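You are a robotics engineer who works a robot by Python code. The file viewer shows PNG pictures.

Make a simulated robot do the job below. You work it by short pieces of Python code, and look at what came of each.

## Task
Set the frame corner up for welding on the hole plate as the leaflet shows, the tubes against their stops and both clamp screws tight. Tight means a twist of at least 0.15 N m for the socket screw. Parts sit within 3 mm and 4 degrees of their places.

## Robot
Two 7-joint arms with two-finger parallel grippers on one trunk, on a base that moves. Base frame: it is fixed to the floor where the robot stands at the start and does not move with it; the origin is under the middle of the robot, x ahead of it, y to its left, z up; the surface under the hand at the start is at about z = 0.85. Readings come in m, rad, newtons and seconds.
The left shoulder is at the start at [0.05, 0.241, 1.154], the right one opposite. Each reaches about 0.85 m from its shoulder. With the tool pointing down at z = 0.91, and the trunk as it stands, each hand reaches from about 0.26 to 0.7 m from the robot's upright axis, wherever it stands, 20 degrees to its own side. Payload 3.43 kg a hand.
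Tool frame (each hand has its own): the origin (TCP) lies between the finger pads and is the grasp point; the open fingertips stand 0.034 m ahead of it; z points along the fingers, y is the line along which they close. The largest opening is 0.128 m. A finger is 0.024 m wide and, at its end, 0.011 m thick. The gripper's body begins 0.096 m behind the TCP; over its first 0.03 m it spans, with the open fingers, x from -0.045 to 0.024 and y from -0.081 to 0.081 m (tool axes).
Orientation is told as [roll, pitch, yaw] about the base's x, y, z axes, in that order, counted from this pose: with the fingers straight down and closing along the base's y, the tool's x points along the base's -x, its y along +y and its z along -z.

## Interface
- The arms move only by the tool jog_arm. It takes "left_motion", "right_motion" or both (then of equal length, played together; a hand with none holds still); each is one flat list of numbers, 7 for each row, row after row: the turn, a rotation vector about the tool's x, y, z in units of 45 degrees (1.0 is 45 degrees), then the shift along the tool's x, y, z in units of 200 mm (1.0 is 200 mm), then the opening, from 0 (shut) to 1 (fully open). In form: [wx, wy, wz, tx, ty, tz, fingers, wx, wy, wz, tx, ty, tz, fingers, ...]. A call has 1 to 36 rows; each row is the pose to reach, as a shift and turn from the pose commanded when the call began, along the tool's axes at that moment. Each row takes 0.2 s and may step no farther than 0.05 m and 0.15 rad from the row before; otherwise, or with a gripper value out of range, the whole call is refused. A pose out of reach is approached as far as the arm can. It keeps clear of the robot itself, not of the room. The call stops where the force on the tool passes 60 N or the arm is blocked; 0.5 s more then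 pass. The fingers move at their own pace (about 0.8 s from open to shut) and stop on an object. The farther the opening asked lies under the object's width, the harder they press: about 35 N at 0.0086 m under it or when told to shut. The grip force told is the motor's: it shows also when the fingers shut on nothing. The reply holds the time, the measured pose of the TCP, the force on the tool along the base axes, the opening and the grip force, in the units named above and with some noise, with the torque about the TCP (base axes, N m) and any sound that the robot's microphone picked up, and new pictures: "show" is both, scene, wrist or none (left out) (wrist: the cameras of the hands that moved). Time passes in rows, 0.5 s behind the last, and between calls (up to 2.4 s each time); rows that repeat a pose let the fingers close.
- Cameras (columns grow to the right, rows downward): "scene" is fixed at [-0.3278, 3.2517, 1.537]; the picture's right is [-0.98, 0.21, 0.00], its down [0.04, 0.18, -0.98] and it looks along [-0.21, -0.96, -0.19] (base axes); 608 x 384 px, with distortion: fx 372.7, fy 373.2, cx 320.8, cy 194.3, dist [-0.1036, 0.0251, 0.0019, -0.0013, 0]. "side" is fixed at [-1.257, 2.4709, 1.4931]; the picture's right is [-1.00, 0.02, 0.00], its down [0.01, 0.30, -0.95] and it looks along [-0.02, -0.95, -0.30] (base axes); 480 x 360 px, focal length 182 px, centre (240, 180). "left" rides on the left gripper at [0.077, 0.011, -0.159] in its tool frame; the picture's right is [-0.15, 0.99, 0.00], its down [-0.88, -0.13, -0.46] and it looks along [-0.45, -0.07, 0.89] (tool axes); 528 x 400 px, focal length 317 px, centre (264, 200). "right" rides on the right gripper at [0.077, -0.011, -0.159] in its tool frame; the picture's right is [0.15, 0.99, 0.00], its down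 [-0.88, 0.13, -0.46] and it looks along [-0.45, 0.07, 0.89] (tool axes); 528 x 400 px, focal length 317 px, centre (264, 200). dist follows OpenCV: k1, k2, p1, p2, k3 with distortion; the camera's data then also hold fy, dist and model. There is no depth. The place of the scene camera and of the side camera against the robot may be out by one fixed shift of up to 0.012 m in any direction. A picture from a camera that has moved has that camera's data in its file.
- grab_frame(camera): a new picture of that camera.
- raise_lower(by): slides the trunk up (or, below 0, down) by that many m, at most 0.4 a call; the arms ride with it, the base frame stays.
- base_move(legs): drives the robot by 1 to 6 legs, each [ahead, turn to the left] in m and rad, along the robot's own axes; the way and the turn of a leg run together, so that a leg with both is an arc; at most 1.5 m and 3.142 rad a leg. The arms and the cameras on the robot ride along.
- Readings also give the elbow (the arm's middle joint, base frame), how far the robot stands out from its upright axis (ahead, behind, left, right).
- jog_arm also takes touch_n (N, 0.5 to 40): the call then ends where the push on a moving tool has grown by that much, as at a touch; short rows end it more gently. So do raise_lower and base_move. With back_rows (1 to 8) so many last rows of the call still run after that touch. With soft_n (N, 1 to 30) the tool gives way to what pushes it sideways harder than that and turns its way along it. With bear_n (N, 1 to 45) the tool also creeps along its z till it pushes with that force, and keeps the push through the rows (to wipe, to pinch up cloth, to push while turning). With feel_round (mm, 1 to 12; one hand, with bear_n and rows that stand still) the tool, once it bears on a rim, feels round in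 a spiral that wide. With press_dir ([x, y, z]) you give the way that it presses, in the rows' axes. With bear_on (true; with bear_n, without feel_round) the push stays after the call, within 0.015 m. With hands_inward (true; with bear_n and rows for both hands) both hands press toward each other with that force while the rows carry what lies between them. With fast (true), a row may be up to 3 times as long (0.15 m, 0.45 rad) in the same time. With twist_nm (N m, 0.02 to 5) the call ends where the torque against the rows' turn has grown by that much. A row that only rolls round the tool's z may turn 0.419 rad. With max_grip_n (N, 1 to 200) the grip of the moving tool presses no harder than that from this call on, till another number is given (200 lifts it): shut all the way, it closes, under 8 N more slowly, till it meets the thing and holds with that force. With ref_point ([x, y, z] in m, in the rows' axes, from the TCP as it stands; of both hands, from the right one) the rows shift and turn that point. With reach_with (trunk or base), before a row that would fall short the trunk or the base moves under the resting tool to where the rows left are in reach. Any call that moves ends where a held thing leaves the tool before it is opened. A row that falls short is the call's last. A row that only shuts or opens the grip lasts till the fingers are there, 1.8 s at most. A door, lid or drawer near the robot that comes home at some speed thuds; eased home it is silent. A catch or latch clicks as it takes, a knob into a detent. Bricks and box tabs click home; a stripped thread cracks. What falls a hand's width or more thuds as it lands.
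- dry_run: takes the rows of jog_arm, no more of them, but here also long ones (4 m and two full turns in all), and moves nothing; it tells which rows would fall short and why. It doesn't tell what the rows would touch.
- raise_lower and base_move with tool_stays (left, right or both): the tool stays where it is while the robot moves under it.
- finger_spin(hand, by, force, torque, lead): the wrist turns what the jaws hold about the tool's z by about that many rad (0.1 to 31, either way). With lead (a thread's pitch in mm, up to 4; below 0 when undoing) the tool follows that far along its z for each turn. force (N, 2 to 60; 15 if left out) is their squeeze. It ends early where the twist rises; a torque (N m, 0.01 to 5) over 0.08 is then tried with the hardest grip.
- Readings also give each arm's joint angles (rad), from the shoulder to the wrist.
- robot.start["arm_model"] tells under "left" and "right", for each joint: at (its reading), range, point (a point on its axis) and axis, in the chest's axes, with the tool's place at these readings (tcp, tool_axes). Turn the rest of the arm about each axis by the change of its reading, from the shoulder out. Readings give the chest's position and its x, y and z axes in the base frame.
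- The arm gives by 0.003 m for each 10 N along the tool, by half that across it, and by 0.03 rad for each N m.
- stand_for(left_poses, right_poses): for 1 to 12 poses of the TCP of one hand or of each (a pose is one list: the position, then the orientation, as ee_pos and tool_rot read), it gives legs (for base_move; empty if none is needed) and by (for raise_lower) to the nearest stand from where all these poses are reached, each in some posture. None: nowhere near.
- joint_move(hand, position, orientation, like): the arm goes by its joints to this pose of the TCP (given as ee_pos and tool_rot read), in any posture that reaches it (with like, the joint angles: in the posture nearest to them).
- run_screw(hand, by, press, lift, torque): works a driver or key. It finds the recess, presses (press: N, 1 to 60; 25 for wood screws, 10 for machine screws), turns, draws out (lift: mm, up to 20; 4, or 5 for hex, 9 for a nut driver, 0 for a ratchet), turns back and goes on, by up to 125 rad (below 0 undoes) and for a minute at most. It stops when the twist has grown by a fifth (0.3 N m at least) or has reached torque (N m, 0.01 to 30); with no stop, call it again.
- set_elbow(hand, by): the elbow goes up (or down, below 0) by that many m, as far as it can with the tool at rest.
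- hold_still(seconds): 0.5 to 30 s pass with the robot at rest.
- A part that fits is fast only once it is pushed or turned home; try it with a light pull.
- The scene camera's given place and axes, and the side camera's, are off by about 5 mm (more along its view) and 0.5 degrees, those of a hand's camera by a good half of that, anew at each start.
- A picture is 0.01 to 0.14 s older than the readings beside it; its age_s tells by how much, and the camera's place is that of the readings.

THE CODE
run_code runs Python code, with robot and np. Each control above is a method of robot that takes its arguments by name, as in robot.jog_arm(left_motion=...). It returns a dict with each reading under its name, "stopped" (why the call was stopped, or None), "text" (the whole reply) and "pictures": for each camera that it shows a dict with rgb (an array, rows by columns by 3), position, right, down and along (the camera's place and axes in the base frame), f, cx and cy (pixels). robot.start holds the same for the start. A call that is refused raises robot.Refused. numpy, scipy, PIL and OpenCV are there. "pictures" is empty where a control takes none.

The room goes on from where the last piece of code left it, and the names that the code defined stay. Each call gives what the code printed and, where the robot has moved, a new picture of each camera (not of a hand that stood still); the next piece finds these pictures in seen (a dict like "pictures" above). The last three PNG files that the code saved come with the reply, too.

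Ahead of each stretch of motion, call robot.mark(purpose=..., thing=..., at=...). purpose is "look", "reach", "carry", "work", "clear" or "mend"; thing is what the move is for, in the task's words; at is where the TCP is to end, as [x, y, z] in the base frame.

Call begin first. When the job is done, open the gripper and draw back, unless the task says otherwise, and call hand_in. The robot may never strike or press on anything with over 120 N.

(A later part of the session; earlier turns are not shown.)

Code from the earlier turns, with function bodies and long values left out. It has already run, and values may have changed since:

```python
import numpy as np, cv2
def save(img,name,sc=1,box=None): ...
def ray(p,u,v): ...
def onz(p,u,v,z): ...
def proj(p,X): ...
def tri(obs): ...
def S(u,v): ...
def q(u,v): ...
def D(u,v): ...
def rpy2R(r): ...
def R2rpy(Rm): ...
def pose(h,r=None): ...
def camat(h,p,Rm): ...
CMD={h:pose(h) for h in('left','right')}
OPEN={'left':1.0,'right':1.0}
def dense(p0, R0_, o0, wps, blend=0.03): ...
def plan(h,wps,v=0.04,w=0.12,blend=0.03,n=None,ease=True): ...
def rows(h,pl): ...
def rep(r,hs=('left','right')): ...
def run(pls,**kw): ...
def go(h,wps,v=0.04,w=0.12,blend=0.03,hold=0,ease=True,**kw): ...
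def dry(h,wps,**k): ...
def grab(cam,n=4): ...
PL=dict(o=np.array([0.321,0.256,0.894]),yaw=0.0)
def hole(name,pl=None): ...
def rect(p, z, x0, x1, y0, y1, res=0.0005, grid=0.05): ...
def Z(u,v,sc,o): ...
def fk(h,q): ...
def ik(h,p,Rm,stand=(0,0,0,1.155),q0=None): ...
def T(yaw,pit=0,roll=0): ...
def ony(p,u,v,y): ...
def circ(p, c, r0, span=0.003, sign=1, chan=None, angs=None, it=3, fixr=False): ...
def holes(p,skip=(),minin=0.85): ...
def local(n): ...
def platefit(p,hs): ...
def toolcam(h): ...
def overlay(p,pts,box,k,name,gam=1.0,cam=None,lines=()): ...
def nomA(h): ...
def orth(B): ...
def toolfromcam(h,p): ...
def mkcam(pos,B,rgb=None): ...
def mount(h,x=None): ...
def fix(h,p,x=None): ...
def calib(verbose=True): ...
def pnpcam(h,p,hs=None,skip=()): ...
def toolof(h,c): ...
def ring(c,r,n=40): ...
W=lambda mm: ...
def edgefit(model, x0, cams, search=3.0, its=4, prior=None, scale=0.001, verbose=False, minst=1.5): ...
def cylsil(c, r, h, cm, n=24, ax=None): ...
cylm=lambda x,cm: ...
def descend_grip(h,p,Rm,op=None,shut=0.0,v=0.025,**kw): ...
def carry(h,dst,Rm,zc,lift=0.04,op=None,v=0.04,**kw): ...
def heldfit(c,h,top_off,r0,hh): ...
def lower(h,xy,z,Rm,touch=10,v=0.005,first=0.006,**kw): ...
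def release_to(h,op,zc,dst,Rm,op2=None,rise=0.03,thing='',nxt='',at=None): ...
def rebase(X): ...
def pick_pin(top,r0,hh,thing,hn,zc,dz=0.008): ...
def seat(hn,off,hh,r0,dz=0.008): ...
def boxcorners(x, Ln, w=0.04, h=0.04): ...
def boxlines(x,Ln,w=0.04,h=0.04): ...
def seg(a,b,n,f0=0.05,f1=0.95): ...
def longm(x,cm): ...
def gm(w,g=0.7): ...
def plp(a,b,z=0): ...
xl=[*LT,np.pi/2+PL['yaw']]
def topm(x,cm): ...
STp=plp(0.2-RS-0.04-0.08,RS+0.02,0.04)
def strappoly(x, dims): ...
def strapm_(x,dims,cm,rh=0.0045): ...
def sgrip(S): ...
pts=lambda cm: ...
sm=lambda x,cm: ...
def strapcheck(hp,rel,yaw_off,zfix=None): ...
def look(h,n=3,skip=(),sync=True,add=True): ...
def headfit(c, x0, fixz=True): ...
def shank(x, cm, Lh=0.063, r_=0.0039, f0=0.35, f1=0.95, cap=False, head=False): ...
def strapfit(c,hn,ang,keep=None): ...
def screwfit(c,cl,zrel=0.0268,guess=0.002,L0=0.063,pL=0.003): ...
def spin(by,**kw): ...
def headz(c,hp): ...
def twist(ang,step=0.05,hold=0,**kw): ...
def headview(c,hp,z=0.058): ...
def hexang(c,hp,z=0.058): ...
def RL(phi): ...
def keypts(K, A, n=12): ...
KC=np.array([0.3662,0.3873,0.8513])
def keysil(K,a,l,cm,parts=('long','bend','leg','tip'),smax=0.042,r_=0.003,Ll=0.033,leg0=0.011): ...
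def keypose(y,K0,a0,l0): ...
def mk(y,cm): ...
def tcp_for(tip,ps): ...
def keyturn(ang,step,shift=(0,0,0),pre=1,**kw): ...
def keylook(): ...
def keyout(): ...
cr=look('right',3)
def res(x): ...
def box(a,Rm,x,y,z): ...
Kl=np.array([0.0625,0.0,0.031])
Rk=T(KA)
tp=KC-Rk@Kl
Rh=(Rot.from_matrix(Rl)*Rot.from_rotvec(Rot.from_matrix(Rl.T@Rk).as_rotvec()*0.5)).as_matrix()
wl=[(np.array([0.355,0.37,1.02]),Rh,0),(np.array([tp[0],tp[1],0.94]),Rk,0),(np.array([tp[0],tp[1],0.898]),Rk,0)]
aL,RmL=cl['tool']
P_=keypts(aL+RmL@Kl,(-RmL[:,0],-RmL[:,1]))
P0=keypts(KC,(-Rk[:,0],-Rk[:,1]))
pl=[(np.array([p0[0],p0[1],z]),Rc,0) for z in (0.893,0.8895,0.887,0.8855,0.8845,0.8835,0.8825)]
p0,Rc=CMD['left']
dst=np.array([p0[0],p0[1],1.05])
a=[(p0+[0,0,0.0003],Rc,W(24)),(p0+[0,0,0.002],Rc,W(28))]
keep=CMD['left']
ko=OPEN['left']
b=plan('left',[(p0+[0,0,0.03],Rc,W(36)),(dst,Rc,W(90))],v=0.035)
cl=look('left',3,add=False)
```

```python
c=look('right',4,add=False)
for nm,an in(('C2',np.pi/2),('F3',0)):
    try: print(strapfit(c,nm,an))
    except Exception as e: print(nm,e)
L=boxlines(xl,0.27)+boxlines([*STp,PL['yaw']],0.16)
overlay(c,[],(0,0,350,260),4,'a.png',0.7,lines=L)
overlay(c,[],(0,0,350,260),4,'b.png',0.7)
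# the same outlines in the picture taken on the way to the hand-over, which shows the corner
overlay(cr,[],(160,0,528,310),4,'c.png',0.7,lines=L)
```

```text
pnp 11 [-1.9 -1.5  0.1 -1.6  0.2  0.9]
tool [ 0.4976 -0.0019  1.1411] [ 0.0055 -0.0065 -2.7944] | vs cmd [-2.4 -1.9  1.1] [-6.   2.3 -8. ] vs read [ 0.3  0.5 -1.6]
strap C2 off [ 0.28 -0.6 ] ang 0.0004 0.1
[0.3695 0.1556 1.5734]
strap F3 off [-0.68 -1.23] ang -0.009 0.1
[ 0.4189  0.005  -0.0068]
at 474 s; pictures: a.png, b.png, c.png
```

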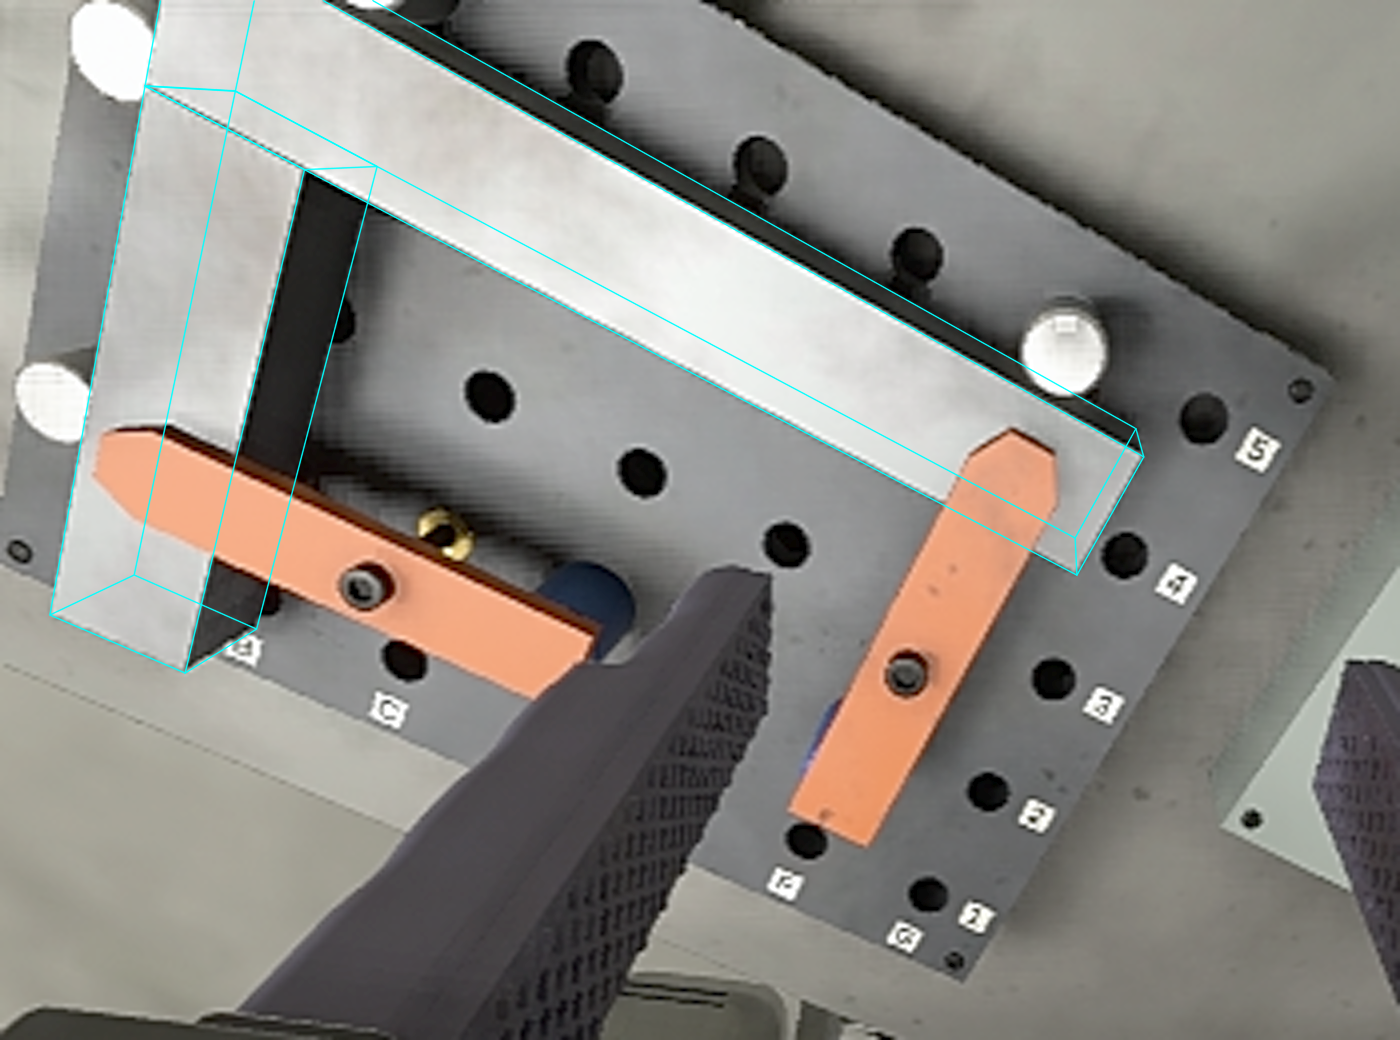

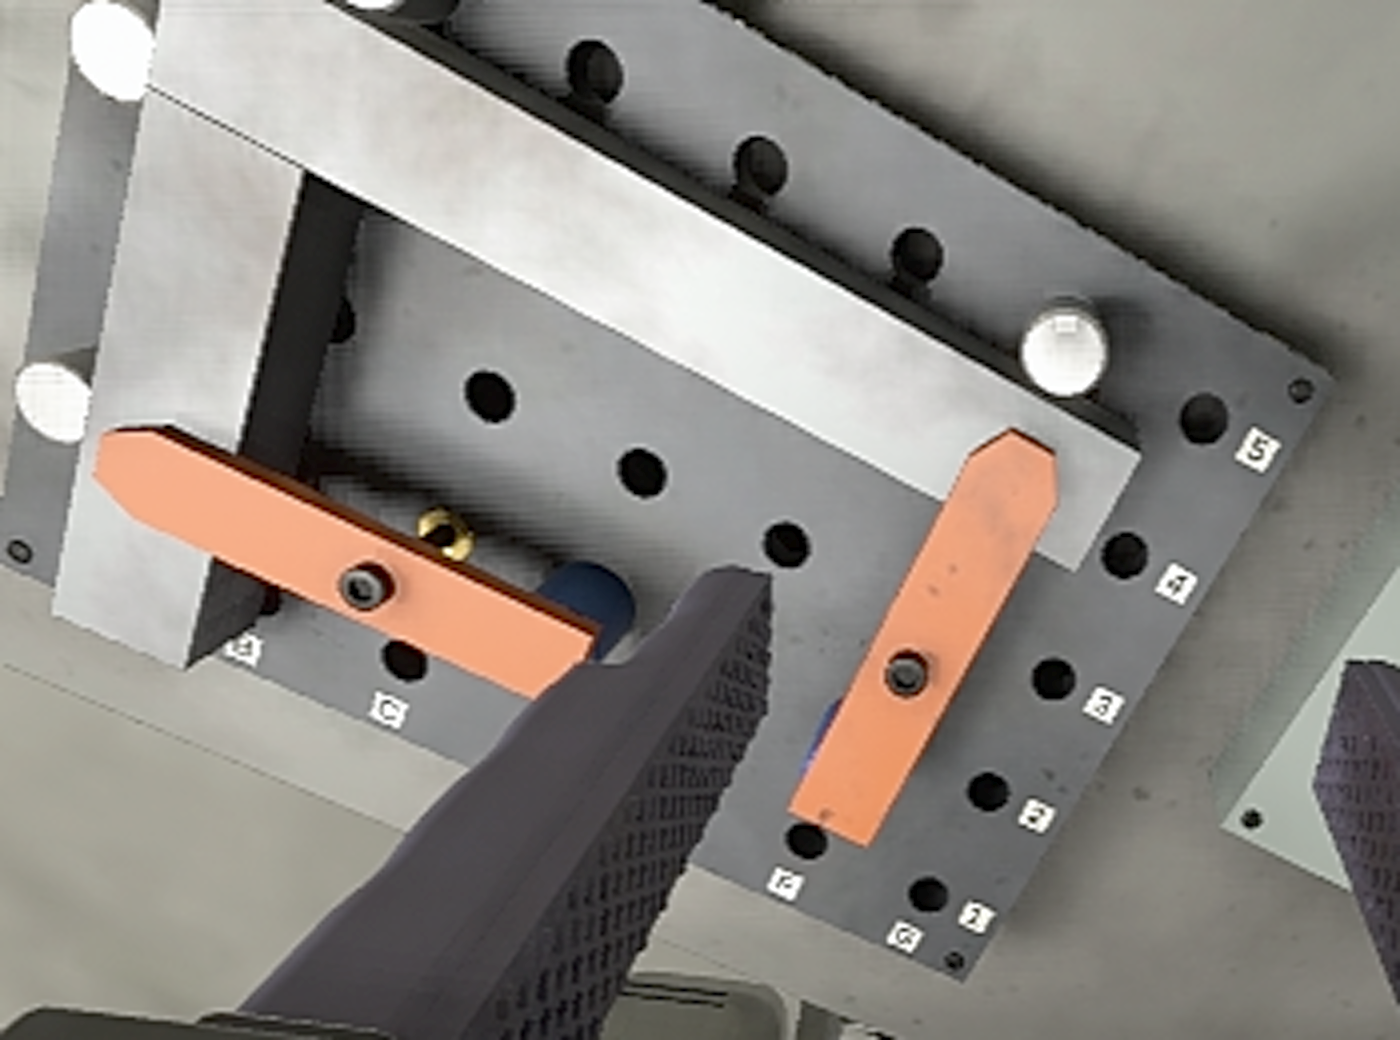

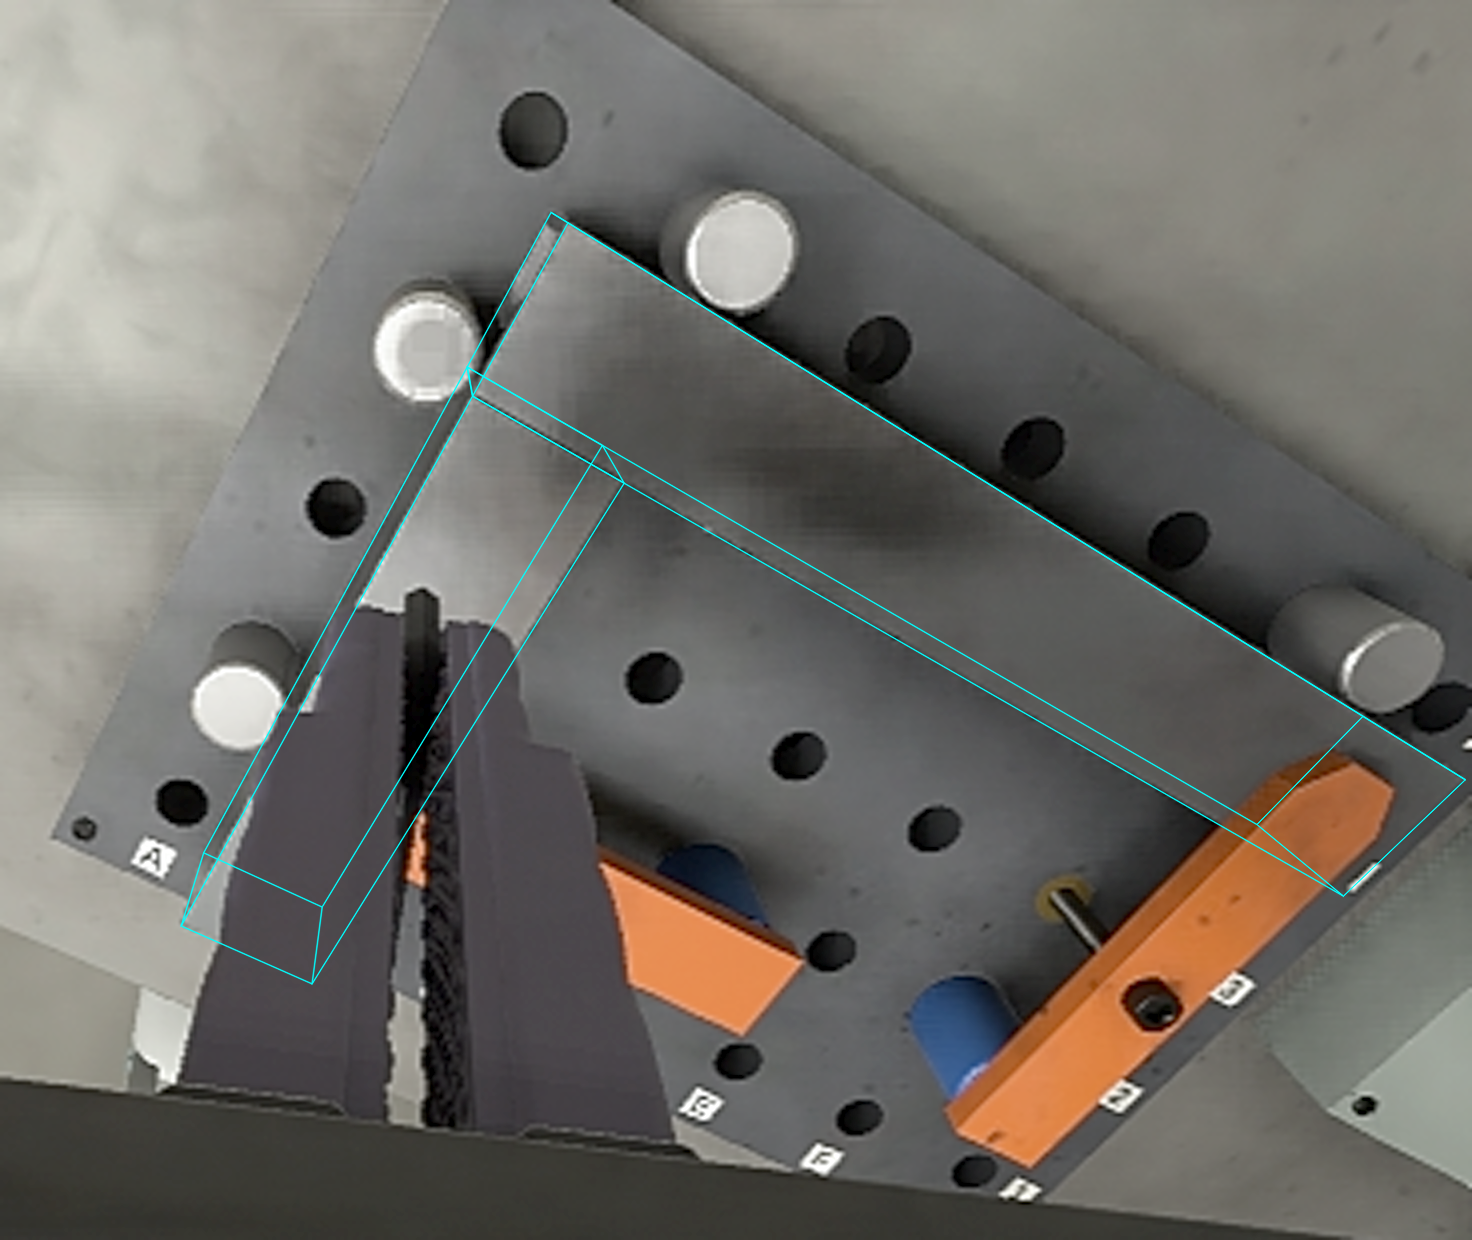

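Request:
hand_in()

```text
Handed in.
```

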